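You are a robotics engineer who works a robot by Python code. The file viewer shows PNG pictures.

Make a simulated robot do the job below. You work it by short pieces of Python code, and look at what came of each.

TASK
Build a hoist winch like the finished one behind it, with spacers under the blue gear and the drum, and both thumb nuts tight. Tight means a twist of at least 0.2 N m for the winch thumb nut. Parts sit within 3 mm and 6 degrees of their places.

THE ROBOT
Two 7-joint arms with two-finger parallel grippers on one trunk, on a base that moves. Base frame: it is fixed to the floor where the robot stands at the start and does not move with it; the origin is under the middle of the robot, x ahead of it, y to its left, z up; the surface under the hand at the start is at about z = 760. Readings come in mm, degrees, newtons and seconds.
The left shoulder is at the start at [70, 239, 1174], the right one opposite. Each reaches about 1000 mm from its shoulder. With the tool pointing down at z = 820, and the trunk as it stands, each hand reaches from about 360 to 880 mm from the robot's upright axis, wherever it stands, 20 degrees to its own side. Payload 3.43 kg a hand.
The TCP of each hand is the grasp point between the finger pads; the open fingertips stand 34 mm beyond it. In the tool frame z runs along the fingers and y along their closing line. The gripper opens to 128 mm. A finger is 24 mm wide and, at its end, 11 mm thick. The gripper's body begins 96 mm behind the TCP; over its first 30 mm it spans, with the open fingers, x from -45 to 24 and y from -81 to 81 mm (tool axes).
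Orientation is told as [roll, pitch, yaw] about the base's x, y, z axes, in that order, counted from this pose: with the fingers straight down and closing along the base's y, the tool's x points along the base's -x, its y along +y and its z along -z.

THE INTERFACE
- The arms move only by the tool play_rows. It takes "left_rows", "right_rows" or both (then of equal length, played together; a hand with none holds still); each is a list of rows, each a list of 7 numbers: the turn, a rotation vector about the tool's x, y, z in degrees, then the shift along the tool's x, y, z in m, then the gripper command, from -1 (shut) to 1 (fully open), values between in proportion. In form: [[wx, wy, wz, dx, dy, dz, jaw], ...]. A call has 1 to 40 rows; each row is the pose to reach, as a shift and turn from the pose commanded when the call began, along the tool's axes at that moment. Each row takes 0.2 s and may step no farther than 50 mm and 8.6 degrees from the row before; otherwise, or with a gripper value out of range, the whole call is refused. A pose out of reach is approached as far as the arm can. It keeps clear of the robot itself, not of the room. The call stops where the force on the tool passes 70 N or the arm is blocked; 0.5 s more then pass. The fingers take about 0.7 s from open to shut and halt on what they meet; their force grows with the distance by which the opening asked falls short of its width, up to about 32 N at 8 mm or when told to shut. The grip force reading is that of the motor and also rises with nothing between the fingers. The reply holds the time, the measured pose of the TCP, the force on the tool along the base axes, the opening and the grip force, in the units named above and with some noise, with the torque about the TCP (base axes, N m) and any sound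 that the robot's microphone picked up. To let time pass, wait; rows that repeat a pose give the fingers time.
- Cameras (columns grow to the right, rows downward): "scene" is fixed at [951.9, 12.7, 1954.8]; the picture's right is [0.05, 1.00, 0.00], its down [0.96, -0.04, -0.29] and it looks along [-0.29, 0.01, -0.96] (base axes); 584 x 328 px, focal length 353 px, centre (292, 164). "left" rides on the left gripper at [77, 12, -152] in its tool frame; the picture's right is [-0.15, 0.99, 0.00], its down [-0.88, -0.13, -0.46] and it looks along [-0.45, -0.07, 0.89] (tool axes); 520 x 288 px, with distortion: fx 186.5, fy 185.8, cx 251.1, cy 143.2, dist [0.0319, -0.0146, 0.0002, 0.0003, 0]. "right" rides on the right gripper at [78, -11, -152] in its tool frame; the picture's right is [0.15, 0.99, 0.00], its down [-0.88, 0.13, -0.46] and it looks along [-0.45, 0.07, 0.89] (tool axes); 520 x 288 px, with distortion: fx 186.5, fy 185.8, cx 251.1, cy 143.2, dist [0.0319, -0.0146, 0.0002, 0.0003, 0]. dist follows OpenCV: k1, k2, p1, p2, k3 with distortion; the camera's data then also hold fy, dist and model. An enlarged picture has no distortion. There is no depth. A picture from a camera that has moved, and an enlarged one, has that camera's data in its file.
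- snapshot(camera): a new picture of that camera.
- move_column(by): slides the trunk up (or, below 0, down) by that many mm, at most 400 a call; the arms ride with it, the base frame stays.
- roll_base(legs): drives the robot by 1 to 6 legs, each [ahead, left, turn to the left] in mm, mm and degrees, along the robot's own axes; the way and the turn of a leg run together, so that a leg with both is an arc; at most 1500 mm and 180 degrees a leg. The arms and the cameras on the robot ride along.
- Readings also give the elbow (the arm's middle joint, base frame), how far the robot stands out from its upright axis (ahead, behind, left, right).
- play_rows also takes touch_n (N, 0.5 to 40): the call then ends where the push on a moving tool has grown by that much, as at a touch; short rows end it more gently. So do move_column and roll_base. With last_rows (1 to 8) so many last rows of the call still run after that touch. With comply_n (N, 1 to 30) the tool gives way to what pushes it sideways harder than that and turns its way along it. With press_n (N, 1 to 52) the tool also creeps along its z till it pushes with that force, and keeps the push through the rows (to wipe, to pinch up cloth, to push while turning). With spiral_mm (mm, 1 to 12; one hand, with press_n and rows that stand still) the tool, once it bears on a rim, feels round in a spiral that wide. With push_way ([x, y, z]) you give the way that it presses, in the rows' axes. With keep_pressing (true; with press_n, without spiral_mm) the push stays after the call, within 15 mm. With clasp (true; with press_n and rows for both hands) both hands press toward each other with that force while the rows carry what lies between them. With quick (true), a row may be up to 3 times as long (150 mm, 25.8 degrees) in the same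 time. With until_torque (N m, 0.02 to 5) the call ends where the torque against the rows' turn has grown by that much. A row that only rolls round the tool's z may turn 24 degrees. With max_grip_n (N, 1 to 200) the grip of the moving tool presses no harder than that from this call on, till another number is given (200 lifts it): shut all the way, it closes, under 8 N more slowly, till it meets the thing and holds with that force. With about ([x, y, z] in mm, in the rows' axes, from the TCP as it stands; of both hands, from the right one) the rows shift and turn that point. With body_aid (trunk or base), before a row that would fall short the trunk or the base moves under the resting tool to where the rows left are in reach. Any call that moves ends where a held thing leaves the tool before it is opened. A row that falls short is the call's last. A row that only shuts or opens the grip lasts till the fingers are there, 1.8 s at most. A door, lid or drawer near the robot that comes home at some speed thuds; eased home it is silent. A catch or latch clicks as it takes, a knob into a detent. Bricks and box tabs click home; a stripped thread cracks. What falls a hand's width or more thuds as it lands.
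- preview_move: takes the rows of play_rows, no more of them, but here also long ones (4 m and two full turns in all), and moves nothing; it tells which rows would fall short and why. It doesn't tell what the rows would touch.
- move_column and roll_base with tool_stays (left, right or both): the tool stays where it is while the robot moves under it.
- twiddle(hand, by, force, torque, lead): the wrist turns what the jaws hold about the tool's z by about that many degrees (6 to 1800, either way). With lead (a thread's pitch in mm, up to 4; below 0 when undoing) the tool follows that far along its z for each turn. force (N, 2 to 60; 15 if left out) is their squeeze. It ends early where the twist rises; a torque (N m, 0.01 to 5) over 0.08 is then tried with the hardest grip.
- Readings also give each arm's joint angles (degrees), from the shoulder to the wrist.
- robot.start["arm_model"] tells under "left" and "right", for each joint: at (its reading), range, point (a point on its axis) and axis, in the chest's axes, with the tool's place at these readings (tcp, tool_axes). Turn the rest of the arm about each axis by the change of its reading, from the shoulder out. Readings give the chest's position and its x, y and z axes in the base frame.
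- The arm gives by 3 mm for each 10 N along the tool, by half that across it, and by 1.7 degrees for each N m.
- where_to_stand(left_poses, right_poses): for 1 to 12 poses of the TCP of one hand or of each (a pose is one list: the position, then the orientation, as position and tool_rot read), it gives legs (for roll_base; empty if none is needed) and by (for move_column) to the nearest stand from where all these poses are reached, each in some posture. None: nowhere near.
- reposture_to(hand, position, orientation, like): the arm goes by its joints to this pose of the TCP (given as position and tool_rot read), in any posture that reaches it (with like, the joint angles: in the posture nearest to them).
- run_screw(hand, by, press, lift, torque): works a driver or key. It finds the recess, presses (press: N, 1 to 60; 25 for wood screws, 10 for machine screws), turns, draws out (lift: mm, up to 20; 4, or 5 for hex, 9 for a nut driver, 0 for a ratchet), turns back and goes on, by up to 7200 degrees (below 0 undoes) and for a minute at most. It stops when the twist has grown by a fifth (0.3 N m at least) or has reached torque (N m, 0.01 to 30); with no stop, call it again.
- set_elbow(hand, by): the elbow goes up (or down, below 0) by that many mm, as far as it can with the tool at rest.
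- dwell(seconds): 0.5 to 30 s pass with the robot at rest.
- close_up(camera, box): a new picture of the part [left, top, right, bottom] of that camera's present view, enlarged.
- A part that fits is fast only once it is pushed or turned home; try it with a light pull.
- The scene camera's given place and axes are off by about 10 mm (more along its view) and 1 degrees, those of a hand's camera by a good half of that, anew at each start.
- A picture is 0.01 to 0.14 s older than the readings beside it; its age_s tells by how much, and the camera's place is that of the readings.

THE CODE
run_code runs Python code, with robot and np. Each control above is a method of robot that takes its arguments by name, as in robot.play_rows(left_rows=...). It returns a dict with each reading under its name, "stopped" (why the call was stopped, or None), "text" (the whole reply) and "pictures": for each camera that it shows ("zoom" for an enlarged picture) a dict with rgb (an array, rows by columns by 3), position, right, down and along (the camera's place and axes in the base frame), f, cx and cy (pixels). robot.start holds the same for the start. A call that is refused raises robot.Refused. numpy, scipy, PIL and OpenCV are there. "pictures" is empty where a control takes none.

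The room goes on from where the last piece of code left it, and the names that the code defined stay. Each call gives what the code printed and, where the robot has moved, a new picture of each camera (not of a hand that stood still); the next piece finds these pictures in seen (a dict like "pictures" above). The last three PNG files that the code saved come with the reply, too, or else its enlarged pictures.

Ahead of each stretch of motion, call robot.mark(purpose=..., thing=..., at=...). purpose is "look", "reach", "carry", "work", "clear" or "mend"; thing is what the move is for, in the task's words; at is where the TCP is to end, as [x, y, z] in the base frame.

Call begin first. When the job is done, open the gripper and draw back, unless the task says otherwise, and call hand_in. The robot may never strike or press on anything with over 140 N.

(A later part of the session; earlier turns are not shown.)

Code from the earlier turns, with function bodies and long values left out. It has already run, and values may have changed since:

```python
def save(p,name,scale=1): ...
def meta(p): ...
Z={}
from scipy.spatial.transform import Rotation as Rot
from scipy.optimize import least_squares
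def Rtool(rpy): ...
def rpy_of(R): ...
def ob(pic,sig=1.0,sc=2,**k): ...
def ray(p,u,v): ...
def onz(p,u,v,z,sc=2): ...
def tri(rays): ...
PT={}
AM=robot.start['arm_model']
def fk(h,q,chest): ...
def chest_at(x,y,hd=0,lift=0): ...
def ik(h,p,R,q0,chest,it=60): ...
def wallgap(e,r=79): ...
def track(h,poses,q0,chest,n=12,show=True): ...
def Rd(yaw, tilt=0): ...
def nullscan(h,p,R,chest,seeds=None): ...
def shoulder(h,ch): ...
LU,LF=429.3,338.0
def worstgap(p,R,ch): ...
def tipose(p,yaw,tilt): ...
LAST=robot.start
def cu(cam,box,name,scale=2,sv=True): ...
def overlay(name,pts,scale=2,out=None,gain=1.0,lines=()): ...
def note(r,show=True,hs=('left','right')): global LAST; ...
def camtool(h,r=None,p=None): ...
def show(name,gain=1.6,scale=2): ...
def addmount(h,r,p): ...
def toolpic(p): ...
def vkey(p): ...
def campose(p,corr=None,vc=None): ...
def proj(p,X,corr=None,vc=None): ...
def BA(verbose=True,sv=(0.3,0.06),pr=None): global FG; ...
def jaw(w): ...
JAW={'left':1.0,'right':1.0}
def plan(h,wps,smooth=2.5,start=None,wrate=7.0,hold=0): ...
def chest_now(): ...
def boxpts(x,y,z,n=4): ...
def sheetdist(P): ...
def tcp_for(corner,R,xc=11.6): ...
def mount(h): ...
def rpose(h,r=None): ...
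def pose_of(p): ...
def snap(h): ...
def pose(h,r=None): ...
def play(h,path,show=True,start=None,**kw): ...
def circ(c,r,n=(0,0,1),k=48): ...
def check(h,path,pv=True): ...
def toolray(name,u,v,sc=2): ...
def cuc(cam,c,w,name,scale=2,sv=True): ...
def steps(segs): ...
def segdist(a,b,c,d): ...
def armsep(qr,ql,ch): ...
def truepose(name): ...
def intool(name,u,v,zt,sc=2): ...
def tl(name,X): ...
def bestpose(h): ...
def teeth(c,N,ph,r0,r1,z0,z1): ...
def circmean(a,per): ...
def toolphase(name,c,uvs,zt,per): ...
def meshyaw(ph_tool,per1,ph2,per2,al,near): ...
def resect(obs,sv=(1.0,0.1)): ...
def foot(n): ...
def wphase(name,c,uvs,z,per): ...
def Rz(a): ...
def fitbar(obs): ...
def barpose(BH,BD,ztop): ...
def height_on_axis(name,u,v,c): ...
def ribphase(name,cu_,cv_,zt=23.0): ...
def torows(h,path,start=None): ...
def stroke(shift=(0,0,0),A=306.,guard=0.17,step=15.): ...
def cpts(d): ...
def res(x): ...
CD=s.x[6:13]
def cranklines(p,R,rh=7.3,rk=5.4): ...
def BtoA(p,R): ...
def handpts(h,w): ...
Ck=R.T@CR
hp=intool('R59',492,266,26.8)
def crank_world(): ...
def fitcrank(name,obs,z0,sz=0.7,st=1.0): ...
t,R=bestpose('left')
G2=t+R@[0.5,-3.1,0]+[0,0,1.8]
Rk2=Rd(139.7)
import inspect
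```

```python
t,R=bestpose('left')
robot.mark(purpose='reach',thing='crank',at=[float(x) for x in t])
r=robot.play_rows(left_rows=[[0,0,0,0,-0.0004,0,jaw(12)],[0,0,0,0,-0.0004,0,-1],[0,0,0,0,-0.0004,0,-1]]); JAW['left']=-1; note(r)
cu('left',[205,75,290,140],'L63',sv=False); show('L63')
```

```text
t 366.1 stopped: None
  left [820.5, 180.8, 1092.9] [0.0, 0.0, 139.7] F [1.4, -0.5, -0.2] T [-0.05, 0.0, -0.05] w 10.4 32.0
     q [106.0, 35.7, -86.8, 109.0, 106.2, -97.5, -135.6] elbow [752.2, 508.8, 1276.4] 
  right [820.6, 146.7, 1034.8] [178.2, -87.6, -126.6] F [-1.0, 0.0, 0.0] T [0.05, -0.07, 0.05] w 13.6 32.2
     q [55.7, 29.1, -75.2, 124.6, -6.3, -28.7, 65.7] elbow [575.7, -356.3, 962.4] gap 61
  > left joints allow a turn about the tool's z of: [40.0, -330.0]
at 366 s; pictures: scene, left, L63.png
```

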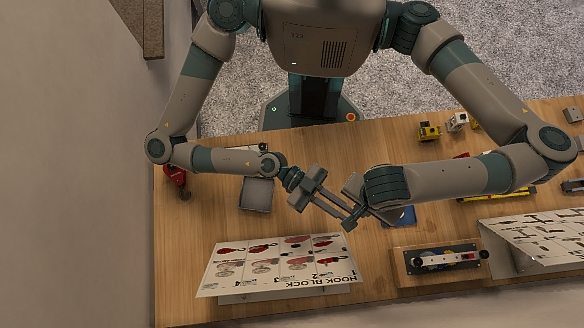

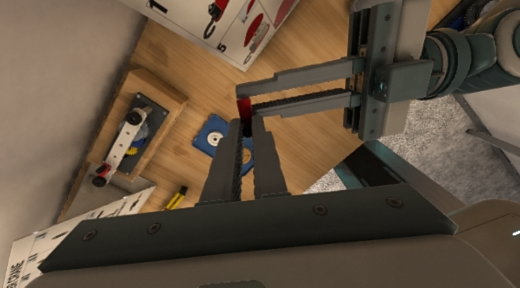

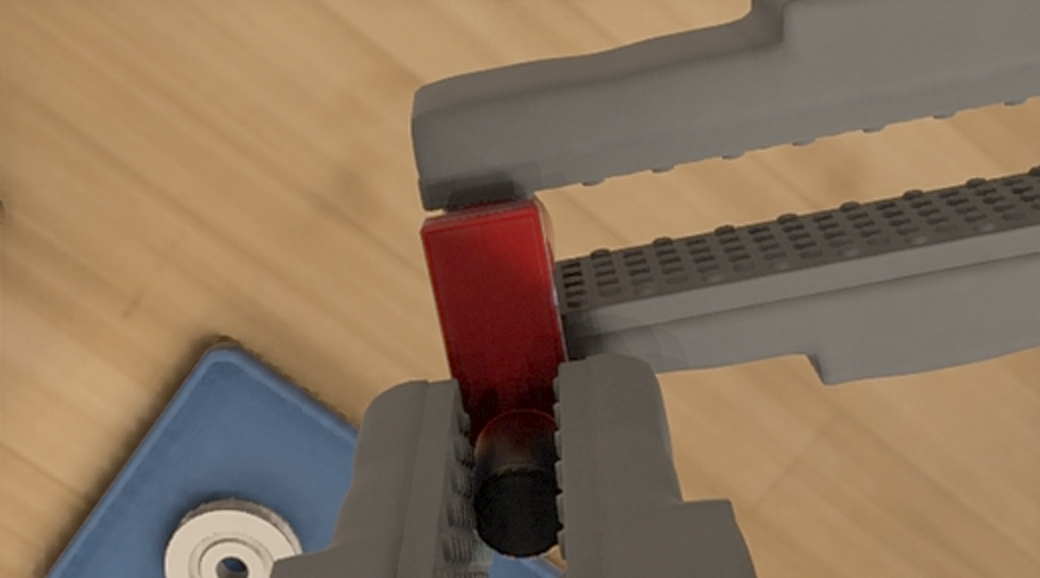

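```python
ch=chest_now(); qr=np.array(LAST['right_joint angles']); ql=np.array(LAST['left_joint angles'])
tr_,Rr_=bestpose('right'); tl_,Rl_=bestpose('left')
print(LU,LF,tr_,np.degrees(Rot.from_matrix(Rr_@Rd(52,88).T).as_rotvec()))
qlp=track('left',[('a',(700,30,1020),Rd(205)),('b',(553.5,-146,930),Rd(273.6)),('c',(553.5,-146,888),Rd(273.6))],ql,ch)
for name,P,Rw in [('old',(1010,-246,1124),Rd(-20,5)),('b',(1010,-200,1150),Rd(0,10)),('c',(1020,-240,1180),Rd(10,20)),('d',(1000,-150,1200),Rd(10,15)),('e',(1000,-240,1250),Rd(10,20))]:
    print(name)
    q=track('right',[('w1',tr_-35*Rr_[:,2],Rr_),('w2',(940,-10,1110),Rd(30,55)),('w3',P,Rw)],qr,ch)
    print('   sep',round(armsep(q,qlp,ch)),'worst',worstgap(P,Rw,ch))
```

```text
429.3 338.0 [ 821.16  146.88 1035.28] [ 3.5  -2.64 -0.49]
a          [107.  15. -95. 116. 104. -82. -46.] elbow [ 781.  356. 1293.] gap 761 err 0.0
b          [ 105.  -17. -103.  103.  101.  -70.   41.] elbow [ 721.  127. 1274.] gap 536 err 0.0
c          [ 102.  -19. -107.  103.   97.  -68.   42.] elbow [ 722.  119. 1249.] gap 528 err 0.0
old
w1         [ 54.  33. -75. 128.  -7. -28.  66.] elbow [ 551. -382.  963.] gap 37 err 0.0
w2         [102.  35. -94. 111.  59. -47.  52.] elbow [ 603. -399. 1248.] gap 0 err 0.0
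w3         [ 108.   17. -102.   41.  103.  -95.   33.] elbow [ 661. -286. 1299.] gap 17 err 0.0
   sep 150 worst (124, 740)
b
w1         [ 54.  33. -75. 128.  -7. -28.  66.] elbow [ 551. -382.  963.] gap 37 err 0.0
w2         [102.  35. -94. 111.  59. -47.  52.] elbow [ 603. -399. 1248.] gap 0 err 0.0
w3         [ 111.   19. -101.   51.  104.  -90.   22.] elbow [ 651. -294. 1318.] gap 18 err 0.0
   sep 162 worst (115, 720)
c
w1         [ 54.  33. -75. 128.  -7. -28.  66.] elbow [ 551. -382.  963.] gap 37 err 0.0
w2         [102.  35. -94. 111.  59. -47.  52.] elbow [ 603. -399. 1248.] gap 0 err 0.0
w3         [112.  26. -99.  56. 103. -82.  10.] elbow [ 623. -340. 1323.] gap 13 err 0.0
   sep 181 worst (72, 707)
d
w1         [ 54.  33. -75. 128.  -7. -28.  66.] elbow [ 551. -382.  963.] gap 37 err 0.0
w2         [102.  35. -94. 111.  59. -47.  52.] elbow [ 603. -399. 1248.] gap 0 err 0.0
w3         [115.  19. -98.  57. 105. -88.  19.] elbow [ 640. -292. 1345.] gap 19 err 0.0
   sep 175 worst (118, 704)
e
w1         [ 54.  33. -75. 128.  -7. -28.  66.] elbow [ 551. -382.  963.] gap 37 err 0.0
w2         [102.  35. -94. 111.  59. -47.  52.] elbow [ 603. -399. 1248.] gap 0 err 0.0
w3         [118.  25. -98.  53. 105. -88.   9.] elbow [ 611. -331. 1358.] gap 13 err 0.0
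   sep 194 worst (81, 715)
at 366 s; pictures: none, as the robot has not moved
```

```python
from scipy.spatial import cKDTree
def sim2(pl,pr,verbose=False):
    ch=chest_now(); qr=np.array(LAST['right_joint angles']); ql=np.array(LAST['left_joint angles'])
    m=dict(hh=1e9,sep=1e9,gap=1e9,worst=1e9,sheet=1e9,xmax=0,err=0)
    for i,((a,Ra,_),(b,Rb2,_)) in enumerate(zip(pl,pr)):
        ql,e1=ik('left',a,Ra,ql,ch); qr,e2=ik('right',b,Rb2,qr,ch)
        A=handpts('left',0)@Ra.T+a; B=handpts('right',0)@Rb2.T+b
        hh=cKDTree(A).query(B)[0].min(); sp=armsep(qr,ql,ch); g=wallgap(fk('right',qr,ch)[2][3]); w=worstgap(b,Rb2,ch)[0]; sh=sheetdist(B).min()
        if verbose: print(i,np.round(b),'hh',round(hh),'sep',round(sp),'gap',round(g),'worst',w,'sheet',round(sh),np.round(qr))
        if i>3: m['hh']=min(m['hh'],hh)
        m['sep']=min(m['sep'],sp); m['gap']=min(m['gap'],g); m['worst']=min(m['worst'],w if w is not None else 1e9); m['sheet']=min(m['sheet'],sh); m['xmax']=max(m['xmax'],B[:,0].max()); m['err']=max(m['err'],e1,e2)
    print(len(pl),{k:round(float(v),2) for k,v in m.items()}); return ql,qr
def pad(a,b):
    n=max(len(a),len(b)); return a+[a[-1]]*(n-len(a)), b+[b[-1]]*(n-len(b))
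JR=JAW['right']; JAW['right']=jaw(32)
pr=[(tr_,Rr_,jaw(32))]*3+plan('right',[((880,105,1040),Rd(48,84),None,22),((965,60,1095),Rd(30,50),None,32),((1020,-60,1145),Rd(15,25),None,36),((1015,-235,1210),Rd(10,15),None,36)],start=(tr_,Rr_))
JAW['right']=JR
pl=[(tl_,Rl_,-1)]+plan('left',[(tl_+[0,0,30],None,None,14),((745,190,1125),Rd(165),None,14),((690,110,1080),Rd(205),None,9)],start=(tl_,Rl_))
print(len(pl),len(pr))
pl,pr=pad(pl,pr)
ql2,qr2=sim2(pl,pr,True); print(np.round(ql2), armsep(qr2,qlp,ch))
```

```text
23 24
0 [ 821.  147. 1035.] hh 11 sep 206 gap 62 worst 46 sheet 109 [ 56.  29. -75. 124.  -6. -28.  66.]
1 [ 821.  147. 1035.] hh 14 sep 208 gap 62 worst 46 sheet 109 [ 56.  29. -75. 124.  -6. -28.  66.]
2 [ 821.  147. 1035.] hh 22 sep 215 gap 62 worst 46 sheet 109 [ 56.  29. -75. 124.  -6. -28.  66.]
3 [ 825.  144. 1036.] hh 32 sep 223 gap 60 worst 45 sheet 106 [ 57.  29. -76. 123.  -5. -28.  66.]
4 [ 835.  137. 1036.] hh 39 sep 226 gap 54 worst 41 sheet 97 [ 59.  30. -76. 123.  -3. -28.  66.]
5 [ 852.  125. 1038.] hh 48 sep 227 gap 45 worst 35 sheet 84 [ 62.  31. -78. 121.   0. -28.  66.]
6 [ 869.  113. 1040.] hh 63 sep 229 gap 38 worst 31 sheet 70 [ 67.  32. -80. 120.   5. -29.  66.]
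7 [ 886.  103. 1045.] hh 61 sep 231 gap 33 worst 30 sheet 58 [ 72.  32. -83. 118.  11. -31.  66.]
8 [ 901.   94. 1054.] hh 71 sep 230 gap 33 worst 32 sheet 49 [ 79.  32. -87. 117.  19. -35.  66.]
9 [ 916.   86. 1063.] hh 82 sep 227 gap 39 worst 39 sheet 42 [ 87.  31. -91. 115.  29. -39.  65.]
10 [ 931.   78. 1073.] hh 73 sep 220 gap 49 worst 49 sheet 38 [ 94.  29. -94. 112.  40. -41.  64.]
11 [ 947.   70. 1083.] hh 65 sep 213 gap 64 worst 62 sheet 40 [100.  26. -97. 108.  51. -43.  60.]
12 [ 961.   57. 1093.] hh 69 sep 215 gap 79 worst 74 sheet 46 [ 105.   24. -100.  103.   62.  -46.   56.]
13 [ 975.   36. 1104.] hh 72 sep 227 gap 89 worst 82 sheet 56 [ 108.   23. -102.   98.   74.  -49.   49.]
14 [ 988.    9. 1116.] hh 97 sep 246 gap 96 worst 89 sheet 66 [ 111.   22. -102.   91.   84.  -53.   42.]
15 [1001.  -19. 1128.] hh 121 sep 270 gap 106 worst 99 sheet 77 [ 112.   21. -102.   84.   93.  -60.   36.]
16 [1012.  -48. 1140.] hh 149 sep 296 gap 117 worst 110 sheet 89 [ 113.   19. -102.   76.   98.  -66.   30.]
17 [1018.  -79. 1152.] hh 180 sep 321 gap 120 worst 114 sheet 101 [ 113.   19. -102.   69.  102.  -71.   26.]
18 [1019. -111. 1164.] hh 212 sep 343 gap 116 worst 109 sheet 113 [ 114.   19. -102.   65.  104.  -75.   22.]
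19 [1018. -144. 1176.] hh 239 sep 364 gap 110 worst 104 sheet 125 [ 114.   20. -102.   62.  106.  -79.   18.]
20 [1017. -177. 1189.] hh 265 sep 381 gap 107 worst 102 sheet 137 [ 115.   21. -102.   57.  107.  -82.   14.]
21 [1016. -208. 1200.] hh 289 sep 394 gap 107 worst 103 sheet 148 [ 115.   21. -102.   52.  108.  -86.    9.]
22 [1015. -228. 1207.] hh 304 sep 393 gap 110 worst 106 sheet 155 [ 115.   20. -103.   47.  108.  -88.    6.]
23 [1015. -235. 1210.] hh 310 sep 392 gap 111 worst 107 sheet 158 [ 115.   20. -103.   46.  108.  -89.    5.]
24 {'hh': 38.71, 'sep': 205.89, 'gap': 32.8, 'worst': 30.0, 'sheet': 38.02, 'xmax': 1051.2, 'err': 0.0}
[115.  26. -94. 124. 112. -84. -49.] 178.75265194852966
at 366 s; pictures: none, as the robot has not moved
```

```python
robot.mark(purpose='clear',thing='crank',at=[1015.,-235.,1210.])
r=robot.play_rows(right_rows=[[0,0,0,0,0,0,jaw(30)]]); JAW['right']=jaw(30); note(r)
cu('left',[205,75,290,140],'L64',sv=False); show('L64')
```

```text
t 366.7 stopped: None
  left [820.4, 181.0, 1092.8] [0.0, 0.0, 139.7] F [0.1, -0.3, -0.2] T [-0.02, -0.01, -0.01] w 10.4 31.9
     q [106.0, 35.7, -86.8, 109.0, 106.2, -97.5, -135.5] elbow [751.6, 510.7, 1276.3] 
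  right [821.0, 146.8, 1034.8] [177.1, -87.6, -125.6] F [-0.6, 0.2, -0.3] T [-0.02, 0.02, 0.0] w 29.7 0.1
     q [55.8, 29.1, -75.2, 124.6, -6.2, -28.7, 65.7] elbow [576.3, -359.7, 962.6] gap 57
  > right joints allow a turn about the tool's z of: [200.0, -320.0]
at 367 s; pictures: scene, right, L64.png
```

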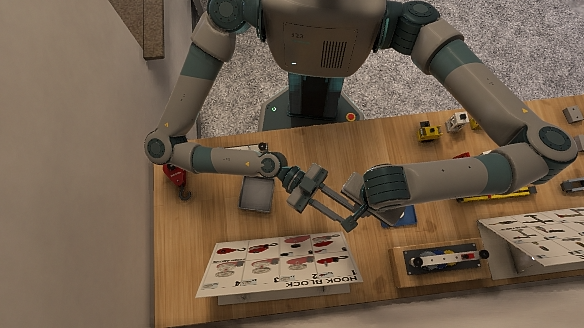

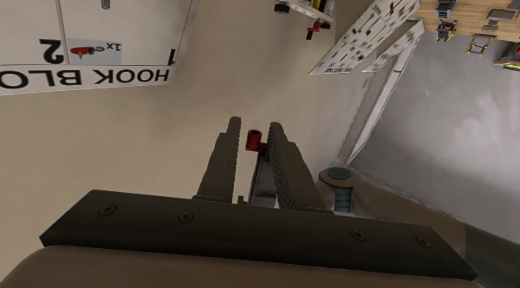

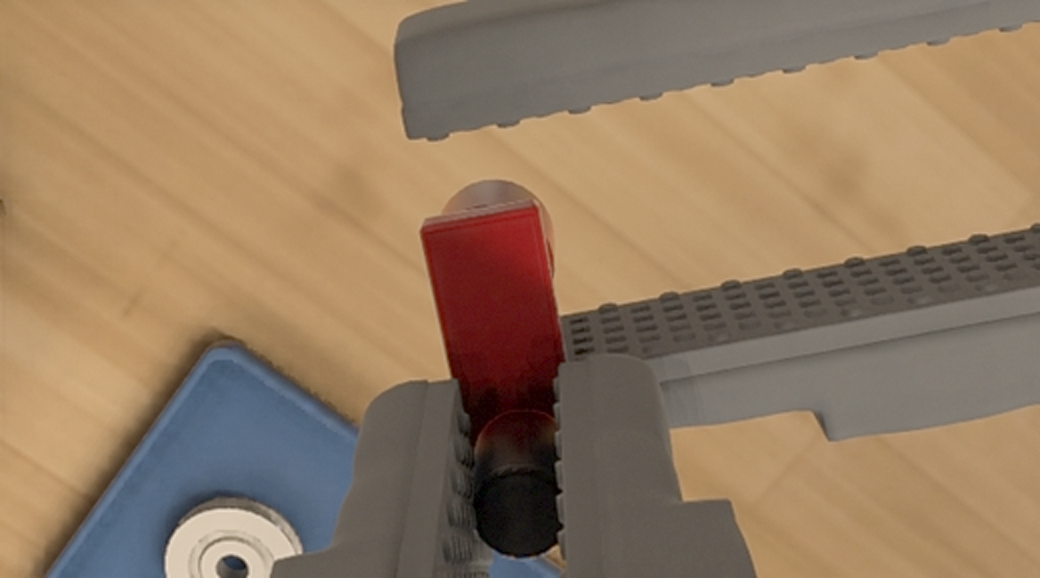

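```python
cu('right',[228,124,292,160],'R65',sv=False); show('R65',2.0)
cu('left',[225,92,275,120],'L65',sv=False); show('L65',1.8)
show('Rmod2',1.6)
```

```text
at 367 s; pictures: R65.png, L65.png, Rmod2.png
```

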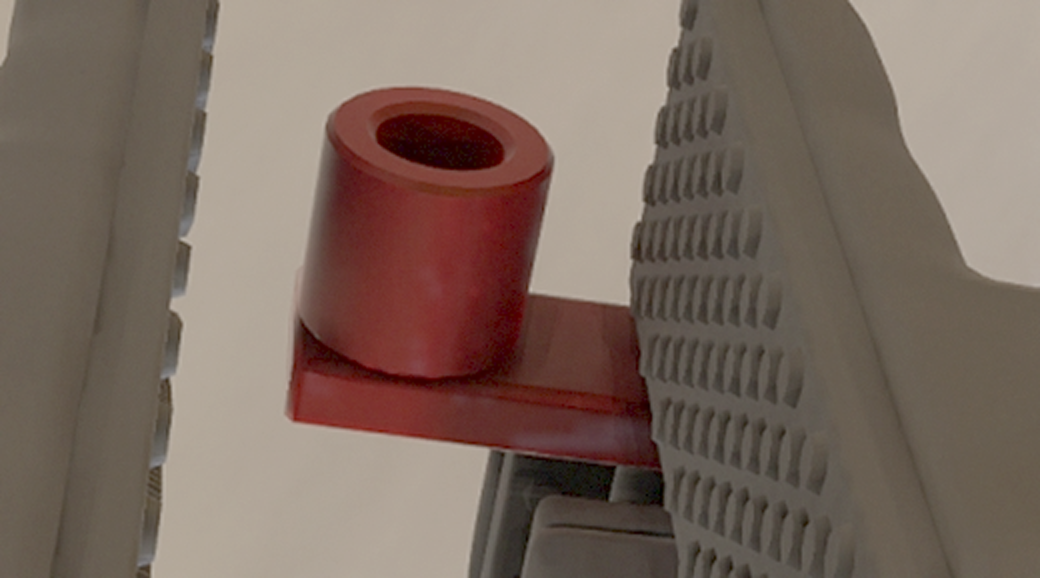

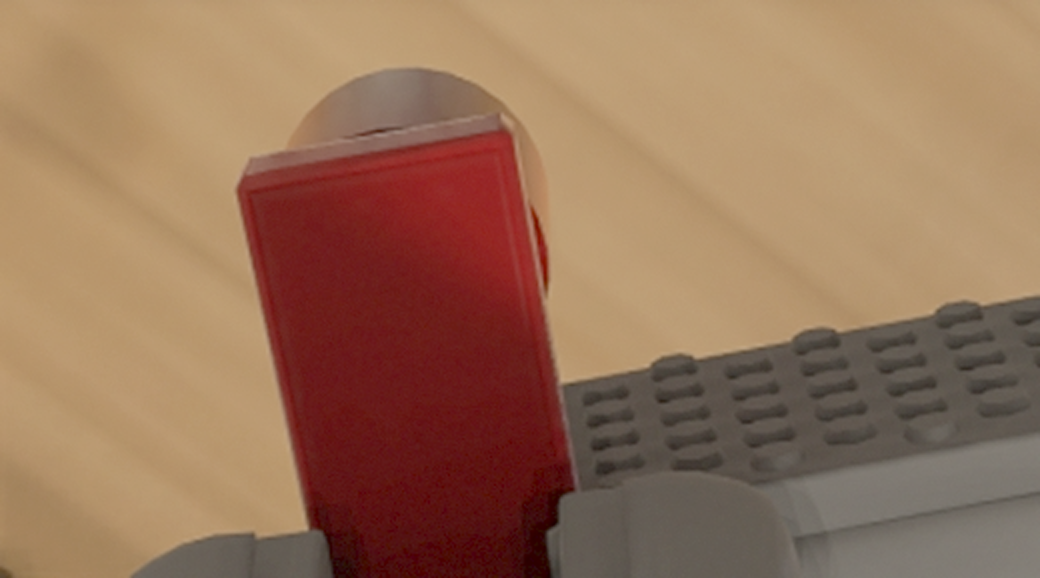

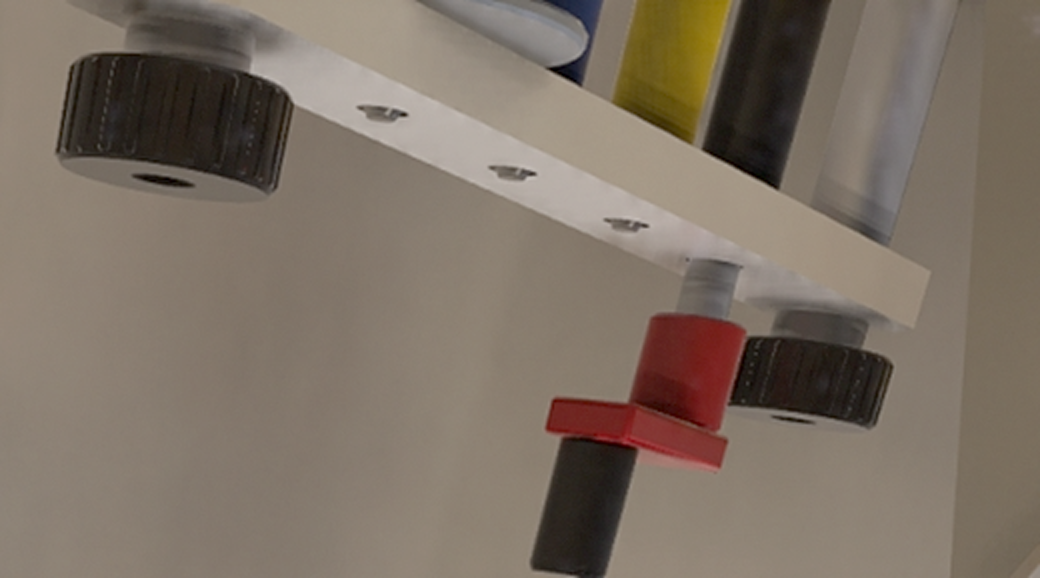

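```python
tl_,Rl_=bestpose('left'); tr_,Rr_=bestpose('right')
B0=np.diag([-1.,1,-1])
def edge_res(p,A,B,uv):
    a,b=proj(p,np.array([A,B])); d=(b-a)/np.linalg.norm(b-a); w=np.array(uv)/2-a; return d[0]*w[1]-d[1]*w[0]
def resid(x):
    Rk=Rot.from_rotvec(np.radians(x[3:6])).as_matrix()@B0; f=lambda P:x[:3]+Rk@np.array(P,float)
    pL=toolpic(Z['L65']); pL4=toolpic(Z['L64']); r=[]
    for P,uv in [((-7.2,-6.5,18.5),(238,190)),((-7.2,6.5,18.5),(511,131))]: r+=list((proj(pL,f(P))-np.array(uv)/2)/1.5)
    r+=[edge_res(pL,f((-7.2,-6.5,18.5)),f((28,-6.5,18.5)),(309,527))/1.5, edge_res(pL,f((-7.2,6.5,18.5)),f((28,6.5,18.5)),(576,490))/1.5]
    r+=list((proj(pL4,f((22.2,0,36.2)))-np.array([519,512])/2)/1.2)
    c=proj(pL,np.array([f(P) for P in circ([0,0,0],7.2)])); r+=[(c[:,1].min()-67/2)/1.0]
    g=lambda P:tl_+Rl_@f(P)+x[6:9]; pR=Z['R65']
    for P,uv,s in [((0,0,0),(440,137.5),1.0),((-7.2,6.5,14.2),(296,366),2),((-7.2,6.5,18.5),(289,419),1.5),((0,0,14.2),(411,320),3)]: r+=list((proj(pR,g(P))-np.array(uv)/2)/s)
    r+=[edge_res(pR,g((-7.2,6.5,18.5)),g((28,6.5,18.5)),(658,468))/1.0, edge_res(pR,g((-7.2,-6.5,14.2)),g((28,-6.5,14.2)),(630,305))/1.5]
    return np.r_[r,x[6:9]/1.0]
s=least_squares(resid,[22,0,56,0,0,0,0,0,0]); print(s.x,np.round(s.fun,1))
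kp=s.x[:3]; Kk=Rot.from_rotvec(np.radians(s.x[3:6])).as_matrix()@B0
overlay('R65',[],gain=2,lines=cranklines(tl_+Rl_@kp+s.x[6:9],Rl_@Kk),out='o1')
Z['L65t']=toolpic(Z['L65']); overlay('L65t',[],gain=1.8,lines=cranklines(kp,Kk),out='o2')
Z['L64t']=toolpic(Z['L64']); overlay('L64t',[],gain=1.8,lines=cranklines(kp,Kk),out='o3')
```

```text
[22.47  0.04 54.45 -1.34  0.08 -2.08  0.    0.34 -1.51] [ 1.7 -2.6 -2.9  1.8  3.2 -2.5  1.   1.3  0.2  0.2  0.5  0.2 -0.7 -0.3 -0.1 -0.6  1.   0.7 -0.8  0.   0.3 -1.5]
at 367 s; pictures: o1.png, o2.png, o3.png
```

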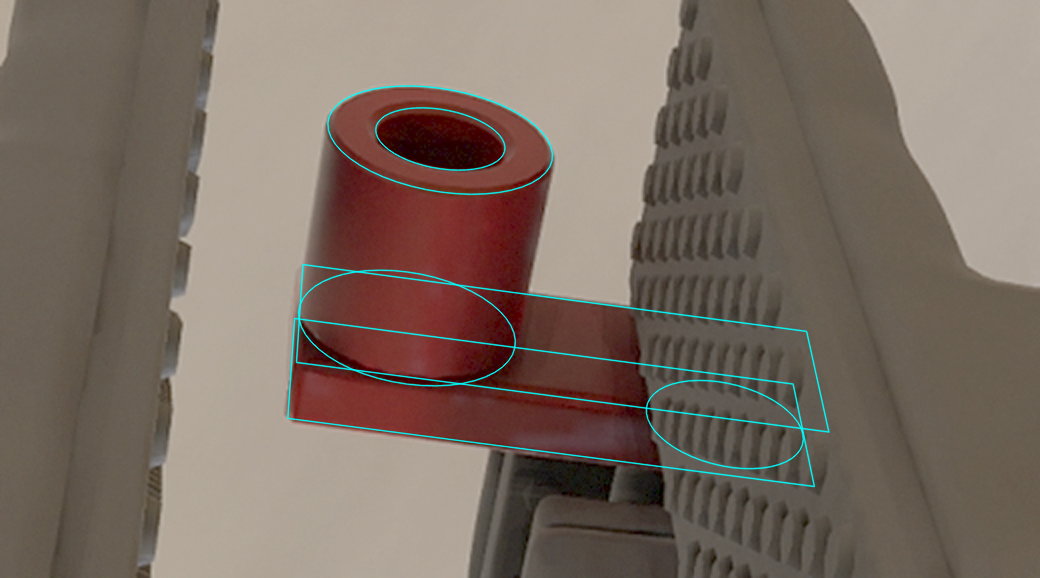

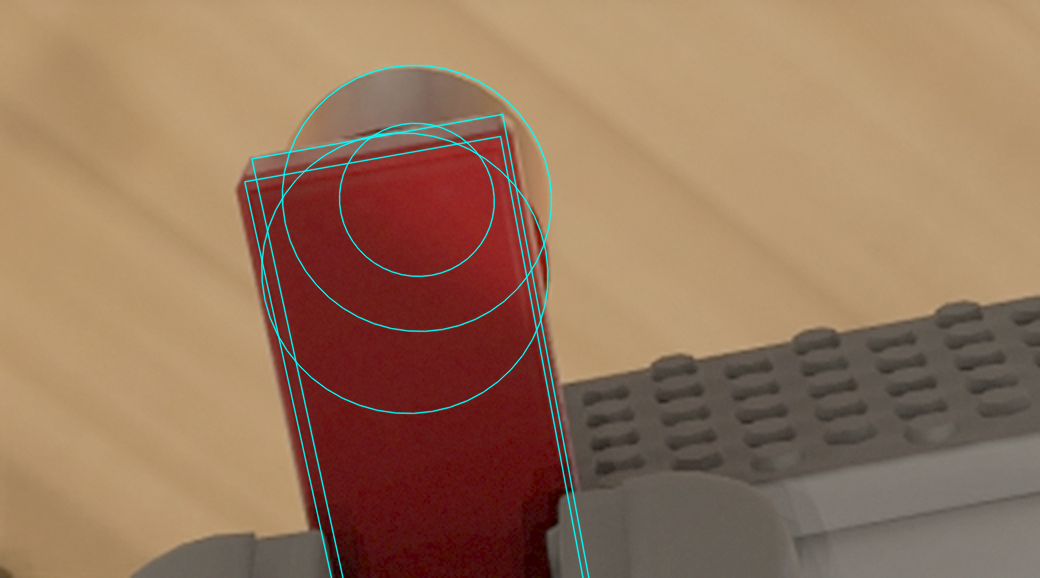

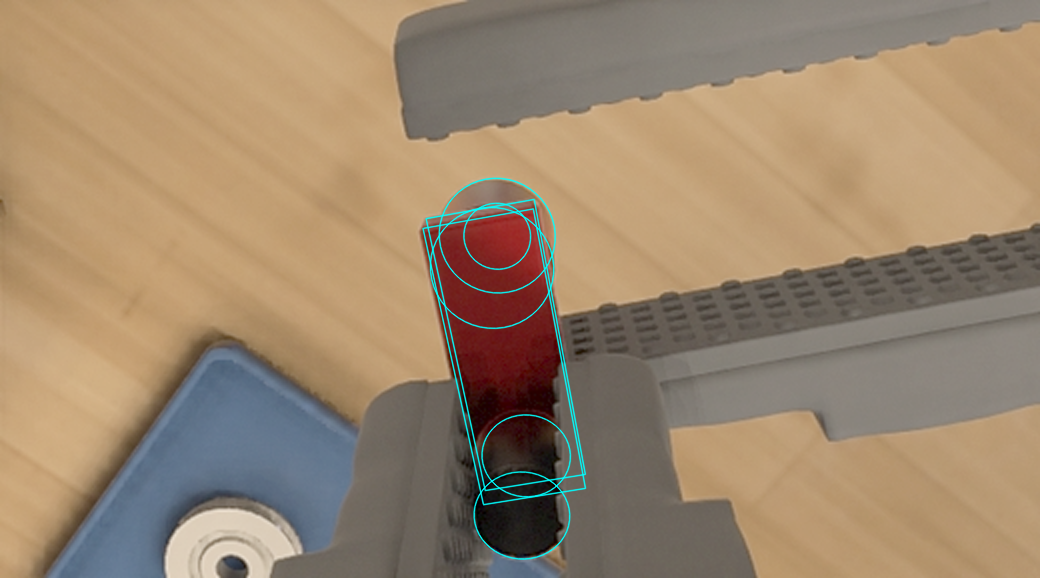

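```python
WA=7.0; CD=np.array([14.1,4.3,7.0,-7.1,28.5,22.2,17.8])
def resid(x):
    Rk=Rot.from_rotvec(np.radians(x[3:6])).as_matrix()@B0; f=lambda P:x[:3]+Rk@np.array(P,float)
    pL=toolpic(Z['L65']); pL4=toolpic(Z['L64']); r=[]
    for P,uv in [((-7.1,-WA,18.4),(238,190)),((-7.1,WA,18.4),(514,131))]: r+=list((proj(pL,f(P))-np.array(uv)/2)/1.5)
    r+=[edge_res(pL,f((-7.1,-WA,18.4)),f((28,-WA,18.4)),(309,527))/1.5, edge_res(pL,f((-7.1,WA,18.4)),f((28,WA,18.4)),(578,490))/1.5]
    r+=list((proj(pL4,f((22.2,0,36.2)))-np.array([519,512])/2)/1.2)
    c=proj(pL,np.array([f(P) for P in circ([0,0,0],7.2)])); r+=[(c[:,1].min()-67/2)/1.0,(c[:,0].max()-549/2)/1.0]
    g=lambda P:tl_+Rl_@f(P)+x[6:9]; pR=Z['R65']
    for P,uv,s in [((0,0,0),(440,139),1.0),((-7.1,WA,14.1),(296,366),2),((-7.1,WA,18.4),(288,420),1.5),((0,0,14.1),(411,322),3)]: r+=list((proj(pR,g(P))-np.array(uv)/2)/s)
    r+=[edge_res(pR,g((-7.1,WA,18.4)),g((28,WA,18.4)),(658,468))/1.0, edge_res(pR,g((-7.1,-WA,14.1)),g((28,-WA,14.1)),(630,305))/1.5]
    return np.r_[r,x[6:9]/1.0]
s=least_squares(resid,[22,0,56,0,0,0,0,0,0]); print(s.x,np.round(s.fun,1))
kp=s.x[:3]; Kk=Rot.from_rotvec(np.radians(s.x[3:6])).as_matrix()@B0
_hp0=handpts
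def handpts(h,w):
    P=_hp0(h,w)
    return np.vstack([P,boxpts((-7,30),(-7,7),(34,56))]) if h=='left' else P
pr=[(tr_,Rr_,jaw(30))]*3+plan('right',[((885,118,1042),Rd(47,83),None,22),((965,66,1100),Rd(30,50),None,32),((1020,-60,1150),Rd(15,25),None,38),((1015,-235,1210),Rd(10,15),None,40)],start=(tr_,Rr_))
pl=plan('left',[(tl_+[0,0,38],None,None,15),((750,200,1135),Rd(160),None,16),((690,130,1085),Rd(205),None,8)],start=(tl_,Rl_))
print(len(pl),len(pr)); pl,pr=pad(pl,pr)
ql2,qr2=sim2(pl,pr,True); print(np.round(ql2), armsep(qr2,qlp,ch))
print(robot.preview_move(left_rows=torows('left',pl,(tl_,Rl_)),right_rows=torows('right',pr,(tr_,Rr_)))['text'])
```

```text
[22.14 -0.02 55.83 -1.32  0.   -2.05  0.38  0.24 -0.03] [-0.8 -1.9 -0.4  1.5  0.6  0.   1.   0.2  0.3  0.  -0.1 -0.4  0.4 -0.1  0.3  0.4 -0.7  0.4 -0.6  0.8  0.4  0.2 -0. ]
23 23
0 [ 822.  147. 1035.] hh 4 sep 209 gap 63 worst 46 sheet 109 [ 56.  29. -75. 124.  -6. -28.  66.]
1 [ 822.  147. 1035.] hh 4 sep 216 gap 63 worst 46 sheet 109 [ 56.  29. -75. 124.  -6. -28.  66.]
2 [ 822.  147. 1035.] hh 14 sep 226 gap 63 worst 46 sheet 109 [ 56.  29. -75. 124.  -6. -28.  66.]
3 [ 826.  145. 1036.] hh 23 sep 232 gap 61 worst 46 sheet 105 [ 57.  29. -76. 123.  -5. -28.  66.]
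4 [ 838.  140. 1037.] hh 29 sep 232 gap 57 worst 44 sheet 95 [ 59.  29. -77. 122.  -3. -29.  66.]
5 [ 856.  131. 1039.] hh 35 sep 232 gap 51 worst 42 sheet 80 [ 63.  30. -78. 121.   1. -30.  66.]
6 [ 875.  122. 1042.] hh 57 sep 235 gap 47 worst 40 sheet 66 [ 68.  30. -81. 119.   6. -32.  66.]
7 [ 892.  113. 1049.] hh 61 sep 236 gap 44 worst 41 sheet 54 [ 74.  30. -84. 118.  13. -34.  66.]
8 [ 908.  103. 1058.] hh 74 sep 232 gap 45 worst 44 sheet 46 [ 81.  30. -87. 116.  22. -38.  65.]
9 [ 923.   94. 1069.] hh 84 sep 224 gap 50 worst 51 sheet 41 [ 88.  29. -91. 114.  33. -41.  64.]
10 [ 937.   84. 1080.] hh 68 sep 216 gap 61 worst 60 sheet 41 [ 95.  27. -94. 111.  44. -44.  62.]
11 [ 952.   73. 1091.] hh 70 sep 213 gap 74 worst 72 sheet 46 [101.  25. -96. 106.  55. -46.  58.]
12 [ 967.   56. 1102.] hh 69 sep 222 gap 86 worst 82 sheet 55 [105.  23. -99. 101.  67. -48.  53.]
13 [ 980.   31. 1114.] hh 85 sep 239 gap 93 worst 88 sheet 65 [ 108.   22. -100.   95.   78.  -52.   46.]
14 [ 993.    2. 1126.] hh 113 sep 262 gap 100 worst 95 sheet 75 [ 110.   21. -100.   88.   87.  -57.   40.]
15 [1006.  -28. 1137.] hh 140 sep 289 gap 111 worst 105 sheet 87 [ 111.   20. -100.   80.   94.  -64.   34.]
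16 [1015.  -61. 1150.] hh 172 sep 319 gap 118 worst 113 sheet 99 [ 112.   19. -100.   73.   99.  -70.   28.]
17 [1019.  -95. 1162.] hh 208 sep 347 gap 118 worst 113 sheet 111 [ 113.   19. -100.   67.  102.  -75.   24.]
18 [1018. -132. 1175.] hh 242 sep 373 gap 111 worst 107 sheet 123 [ 113.   20. -100.   63.  104.  -79.   19.]
19 [1017. -170. 1188.] hh 271 sep 396 gap 107 worst 103 sheet 136 [ 114.   21. -100.   58.  105.  -83.   15.]
20 [1016. -205. 1200.] hh 299 sep 413 gap 106 worst 103 sheet 148 [ 114.   21. -100.   52.  106.  -86.   10.]
21 [1015. -227. 1207.] hh 317 sep 412 gap 109 worst 106 sheet 155 [ 115.   20. -101.   48.  106.  -89.    7.]
22 [1015. -235. 1210.] hh 324 sep 410 gap 110 worst 107 sheet 158 [ 115.   20. -101.   46.  107.  -90.    6.]
23 {'hh': 28.66, 'sep': 208.55, 'gap': 43.79, 'worst': 40.0, 'sheet': 40.5, 'xmax': 1050.97, 'err': 0.0}
[116.  29. -94. 125. 113. -84. -50.] 177.38222568571229
every row is in reach
at 367 s; pictures: scene
```

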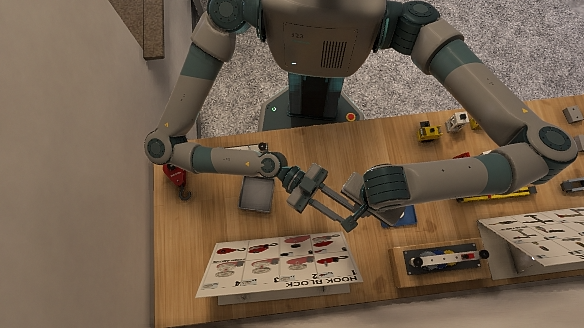

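```python
robot.mark(purpose='carry',thing='crank',at=[690.,130.,1085.])
r=robot.play_rows(left_rows=torows('left',pl,(tl_,Rl_)),right_rows=torows('right',pr,(tr_,Rr_))); note(r)
cu('left',[205,75,290,140],'L66',sv=False); show('L66',1.8)
print(armsep(np.array(r['right_joint angles']),qlp,chest_now()))
```

```text
t 371.9 stopped: None
  left [688.9, 130.3, 1083.8] [0.1, 0.1, -154.8] F [0.7, -1.5, -0.6] T [0.02, -0.02, 0.01] w 10.4 31.7
     q [116.3, 28.6, -94.1, 126.4, 113.4, -83.6, -49.1] elbow [743.8, 463.7, 1346.5] 
  right [1016.1, -237.5, 1210.1] [0.2, -15.2, 10.2] F [0.3, 0.3, 0.3] T [0.03, -0.02, -0.01] w 29.7 0.1
     q [114.3, 21.8, -97.7, 48.5, 104.3, -90.6, 6.9] elbow [631.2, -311.9, 1340.3] gap 102
  > left joints allow a turn about the tool's z of: [130.0, -260.0]
  > right joints allow a turn about the tool's z of: [170.0, -170.0]
179.5689368588053
at 372 s; pictures: scene, right, left, L66.png
```

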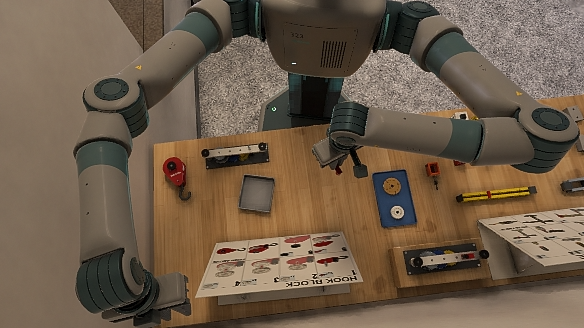

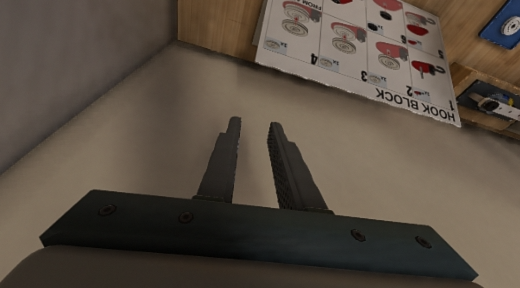

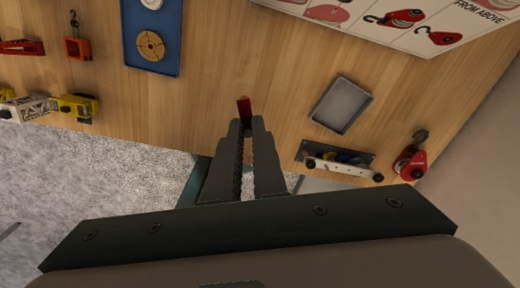

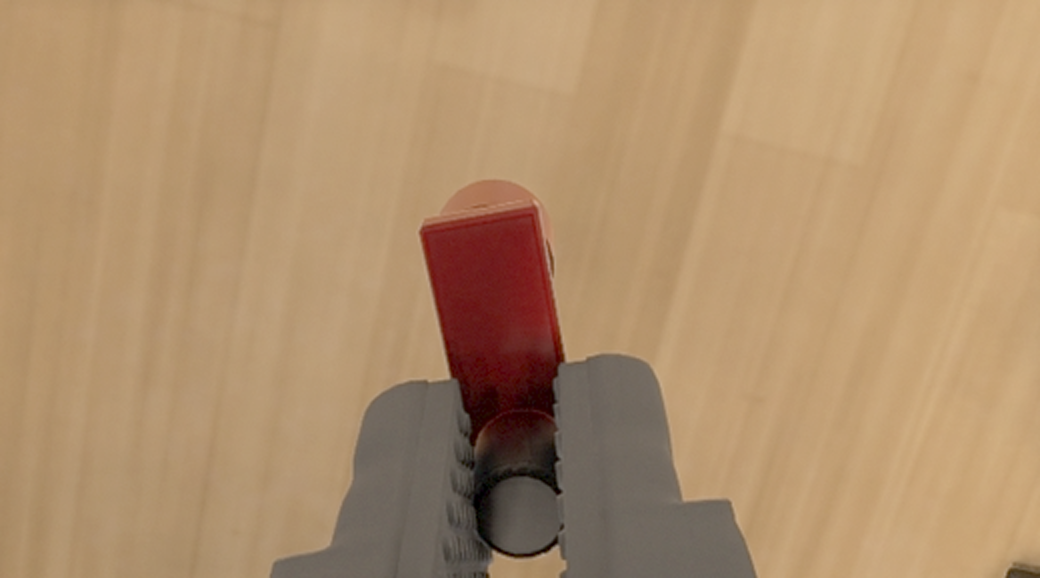

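```python
print(PT['pt'],PT['A4'])
Kk=Rot.from_rotvec(np.radians([-1.05,0,-2.05])).as_matrix()@B0
Rpl=Rot.from_euler('z',-86.4,degrees=True).as_matrix()@Kk.T
print(rpy_of(Rpl))
hubT=np.array([551.8,-124.0,842.0])
Pp=hubT+[0,0,46]-Rpl@kp; print(Pp)
t0,R0l=bestpose('left')
path=plan('left',[((600,-60,1000),Rd(252),None,36),(Pp+[0,0,14],Rpl,None,26),(Pp,Rpl,None,10)],start=(t0,R0l))
check('left',path)
ch=chest_now(); qr=np.array(LAST['right_joint angles']); q=np.array(LAST['left_joint angles'])
for p,R,j in path:
    q,e=ik('left',p,R,q,ch); print(np.round(p),np.round(q),round(armsep(qr,q,ch)))
print(AM['left']['range'])
```

```text
[ 551.11 -124.03  841.48] [ 552.02 -124.    783.68]
[ -1.05  -0.02 -88.45]
[ 553.44 -146.09  943.82]
15 rows {'wall': 297.55, 'sheet': 242.47, 'lowz': 887.7, 'elb': 533.63, 'worst': 1000000000.0, 'err': 0.0} [ 113.  -18. -106.  103.  109.  -63.   35.] [ 704.  124. 1321.]
every row is in reach
[ 686.  124. 1081.] [116.  28. -95. 126. 113. -83. -47.] 409
[ 678.  108. 1074.] [116.  25. -95. 126. 112. -81. -41.] 391
[ 666.   82. 1063.] [116.  20. -97. 125. 111. -79. -32.] 362
[ 653.   54. 1050.] [116.  16. -98. 124. 111. -76. -22.] 332
[ 640.   26. 1038.] [116.  11. -99. 122. 110. -74. -13.] 301
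[ 627.   -1. 1026.] [ 116.    6. -100.  120.  109.  -72.   -4.] 271
[ 614.  -29. 1014.] [ 116.    2. -101.  118.  109.  -70.    5.] 241
[ 602.  -55. 1002.] [ 115.   -3. -102.  115.  109.  -68.   12.] 215
[590. -78. 991.] [ 115.   -7. -103.  112.  109.  -67.   18.] 192
[579. -99. 981.] [ 115.  -10. -103.  110.  109.  -66.   24.] 173
[ 568. -119.  971.] [ 114.  -13. -104.  107.  109.  -65.   29.] 155
[ 559. -136.  961.] [ 114.  -16. -105.  105.  109.  -64.   33.] 144
[ 554. -144.  952.] [ 113.  -18. -105.  103.  109.  -63.   35.] 141
[ 553. -146.  946.] [ 113.  -18. -106.  103.  109.  -63.   35.] 143
[ 553. -146.  944.] [ 113.  -18. -106.  103.  109.  -63.   35.] 144
[[-66.0, 170.0], [-23.0, 147.0], [-147.0, 147.0], [2.0, 144.0], [-164.0, 164.0], [-115.0, 115.0], [-172.0, 172.0]]
at 372 s; pictures: scene
```

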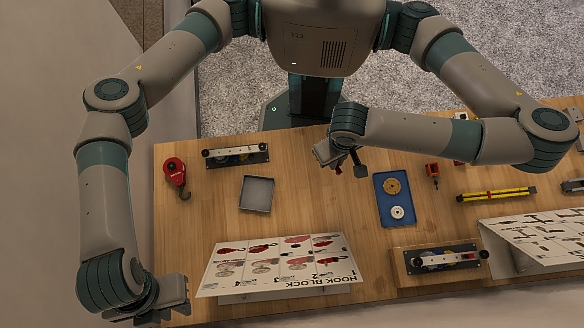

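```python
hubT=np.array([551.7,-124.0,842.0])
Pp=hubT+[0,0,44]-Rpl@kp
path=plan('left',[((605,-50,985),Rd(250),None,36),(Pp+[4,10,5],Rpl,None,26),(Pp,Rpl,None,9)],start=(t0,R0l))
robot.mark(purpose='carry',thing='crank',at=[float(x) for x in hubT+[0,0,-10]-Rpl@kp])
r=play('left',path,start=(t0,R0l))
print(armsep(np.array(r['right_joint angles']),np.array(r['left_joint angles']),chest_now()))
cu('left',[185,55,305,123],'L67',sv=False)
overlay('L67',[PT[k] for k in ['pt','s1','s2','s3','s4','A2','A3','P2']],gain=1.6)
print({k:np.round(v,1) for k,v in PT.items()})
```

```text
t 375.9 stopped: None
  left [551.4, -145.4, 942.4] [-1.0, 0.1, -88.5] F [0.3, 1.5, 0.3] T [0.0, 0.02, 0.0] w 10.4 32.2
     q [112.8, -18.2, -105.4, 104.0, 108.2, -63.4, 36.5] elbow [703.5, 125.7, 1319.4] 
  > left joints allow a turn about the tool's z of: [210.0, -70.0]
  by camera [ 551.3  -146.36  941.61] [ -0.93   0.15 -88.46] aim [ 553.34 -146.09  941.82] [ -1.05  -0.02 -88.45]
140.33092542919772
{'A1': array([ 558.2, -227.1,  823.7]), 'A2': array([ 556.1, -191.2,  823.8]), 'A3': array([ 553.9, -155.3,  823.9]), 'A4': array([ 552. , -124. ,  783.7]), 'P1': array([ 561.1, -271.4,  835. ]), 'P1s': array([ 561.1, -271.4,  816.9]), 'P2': array([549.2, -80. , 834.8]), 'P2s': array([549.2, -79.8, 814.9]), 'b1': array([494.9, -11.9, 767.8]), 'b2': array([492.1,  32.1, 767.9]), 'b3': array([490. ,  63.6, 767.7]), 'b4': array([487.7,  99.4, 767.7]), 'b5': array([485.5, 135.4, 767.8]), 'b6': array([482.8, 180. , 767.8]), 'blue': array([ 793.6, -342.5,  797. ]), 'brown': array([699.3, 354.9, 773.7]), 'drum': array([571.9, 377.2, 787.3]), 'green': array([814.5, 231.8, 768.1]), 'nut1': array([664.2, 206.9, 774.1]), 'pin': array([498.3, 236.1, 835.7]), 's1': array([ 531.5, -283.8,  768.8]), 's2': array([518.5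, -71.7, 768.8]), 's3': array([578.6, -67.9, 768.9]), 's4': array([ 591.7, -280. ,  768.8]), 'white': array([789.1, 360.5, 773.5]), 'yel': array([633.8,  11. , 805.7]), 'nut2': array([780.2, 500.9, 775. ]), 'hubend': array([ 968.7, -374.9,  768.3]), 'orange': array([ 951.8, -312.6,  777.9]), 'cc': array([ 993.6, -354.3,  759.3]), 'pt': array([ 551.1, -124. ,  841.5])}
at 376 s; pictures: scene, left, L67.png
```

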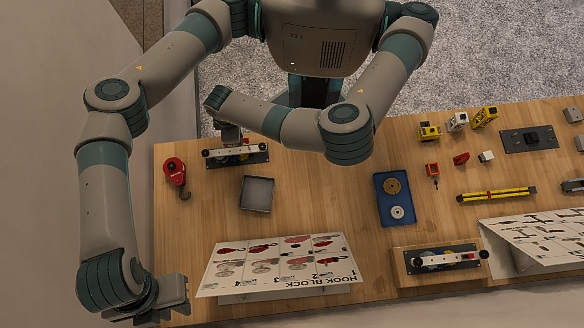

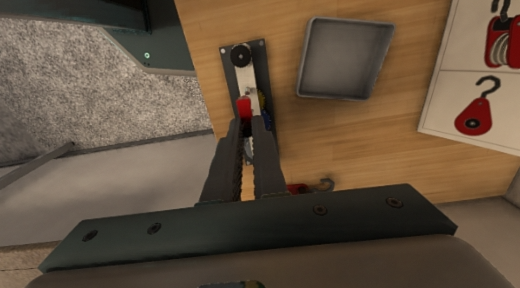

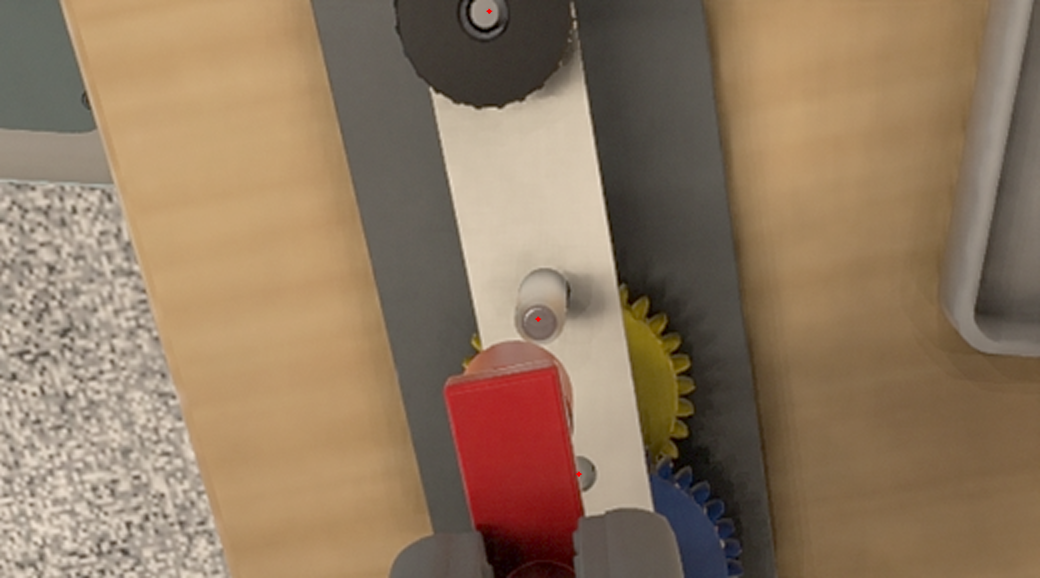

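```python
cu('left',[214,38,270,69.5],'L67a',sv=False); overlay('L67a',[PT[k] for k in ['s2','s3','P2']],gain=1.6)
cu('left',[222,83,278,114.5],'L67b',sv=False); overlay('L67b',[PT[k] for k in ['pt','A3']],gain=1.3)
for n,ks in [('L67a',['s2','s3','P2']),('L67b',['pt','A3'])]:
    print([(k,np.round(proj(Z[n],PT[k])*2,1)) for k in ks])
```

```text
[('s2', array([176.8, 234.6])), ('s3', array([884.4,  91.2])), ('P2', array([508.9, 335.3]))]
[('pt', array([468.2, 178.5])), ('A3', array([555.8, 512.7]))]
at 376 s; pictures: L67a.png, L67b.png
```

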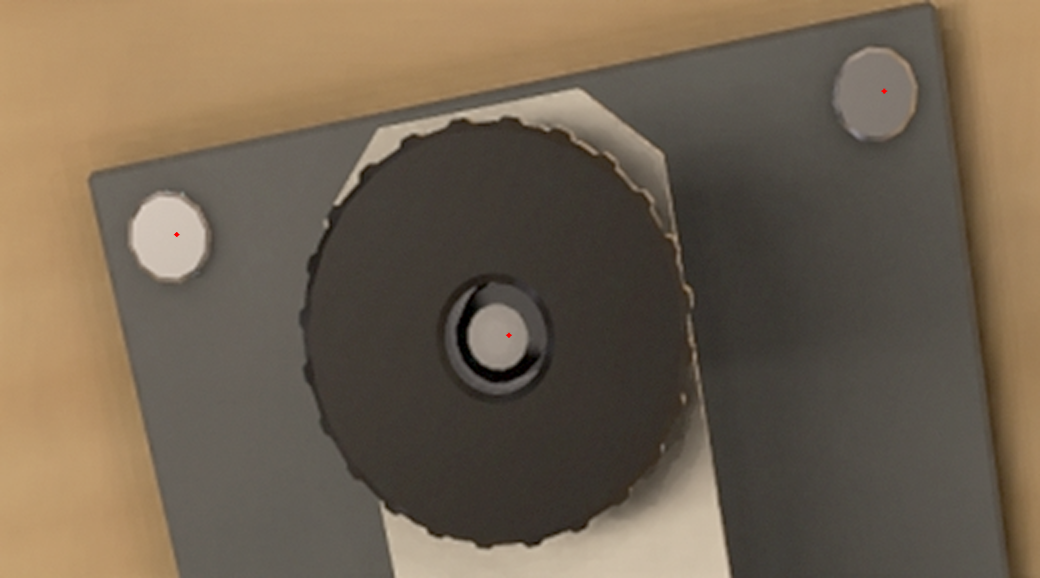

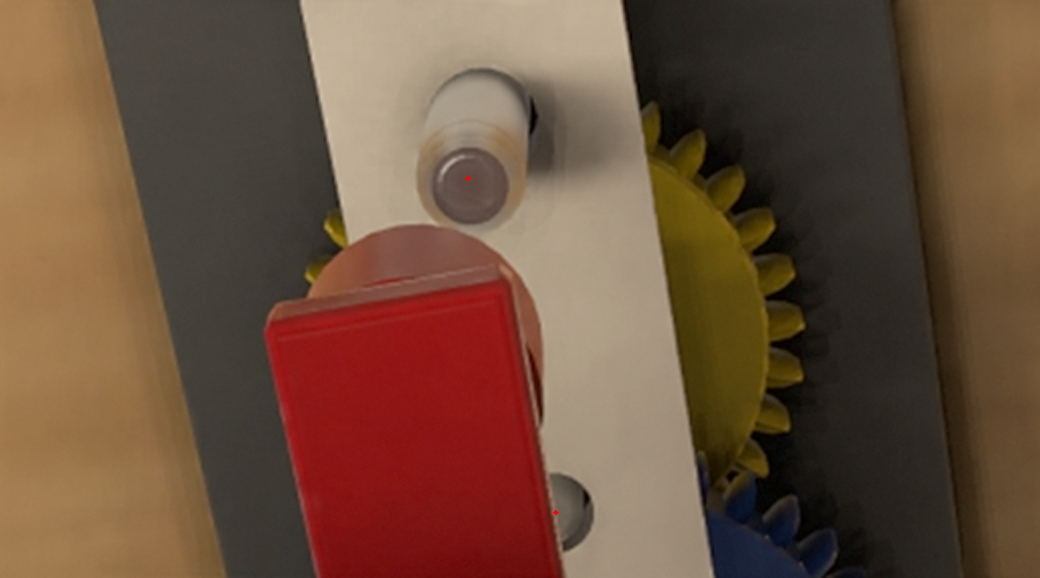

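```python
resect([('L67a',PT['s2'],168,236,1),('L67a',PT['s3'],875,93,1),('L67a',PT['P2'],497.5,337,2),('L67b',PT['A3'],555,512,4)])
tt,Rt=truepose('L67b'); print(tt,rpy_of(Rt),'hub',tt+Rt@kp)
for z in (841,842,843): print(onz('L67b',470.5,185.5,z))
print('base of shaft',onz('L67b',481,122,823.7))
print(height_on_axis('L67b',470.5,185.5,(552,-124,0)))
overlay('L67b',[PT['A3']],gain=1.3,lines=cranklines(tt+Rt@kp,Rt@Kk)+[circ([552,-124,823.7],4.2),circ([551.7,-124,838],4)])
print(bestpose('left')[0])
```

```text
resect [ 0.53  0.02 -0.16  0.01  0.02  0.05] max res 2.319906405911958
[ 551.9  -146.34  941.73] [ -0.89   0.16 -88.49] hub [ 550.42 -124.08  885.98]
[ 551.86 -124.66  841.  ]
[ 551.92 -124.44  842.  ]
[ 551.97 -124.22  843.  ]
base of shaft [ 552.37 -123.67  823.7 ]
(np.float64(844.0074180366473), np.float64(0.02180954395027658))
[ 551.35 -145.88  942.  ]
at 376 s; pictures: L67b.png
```

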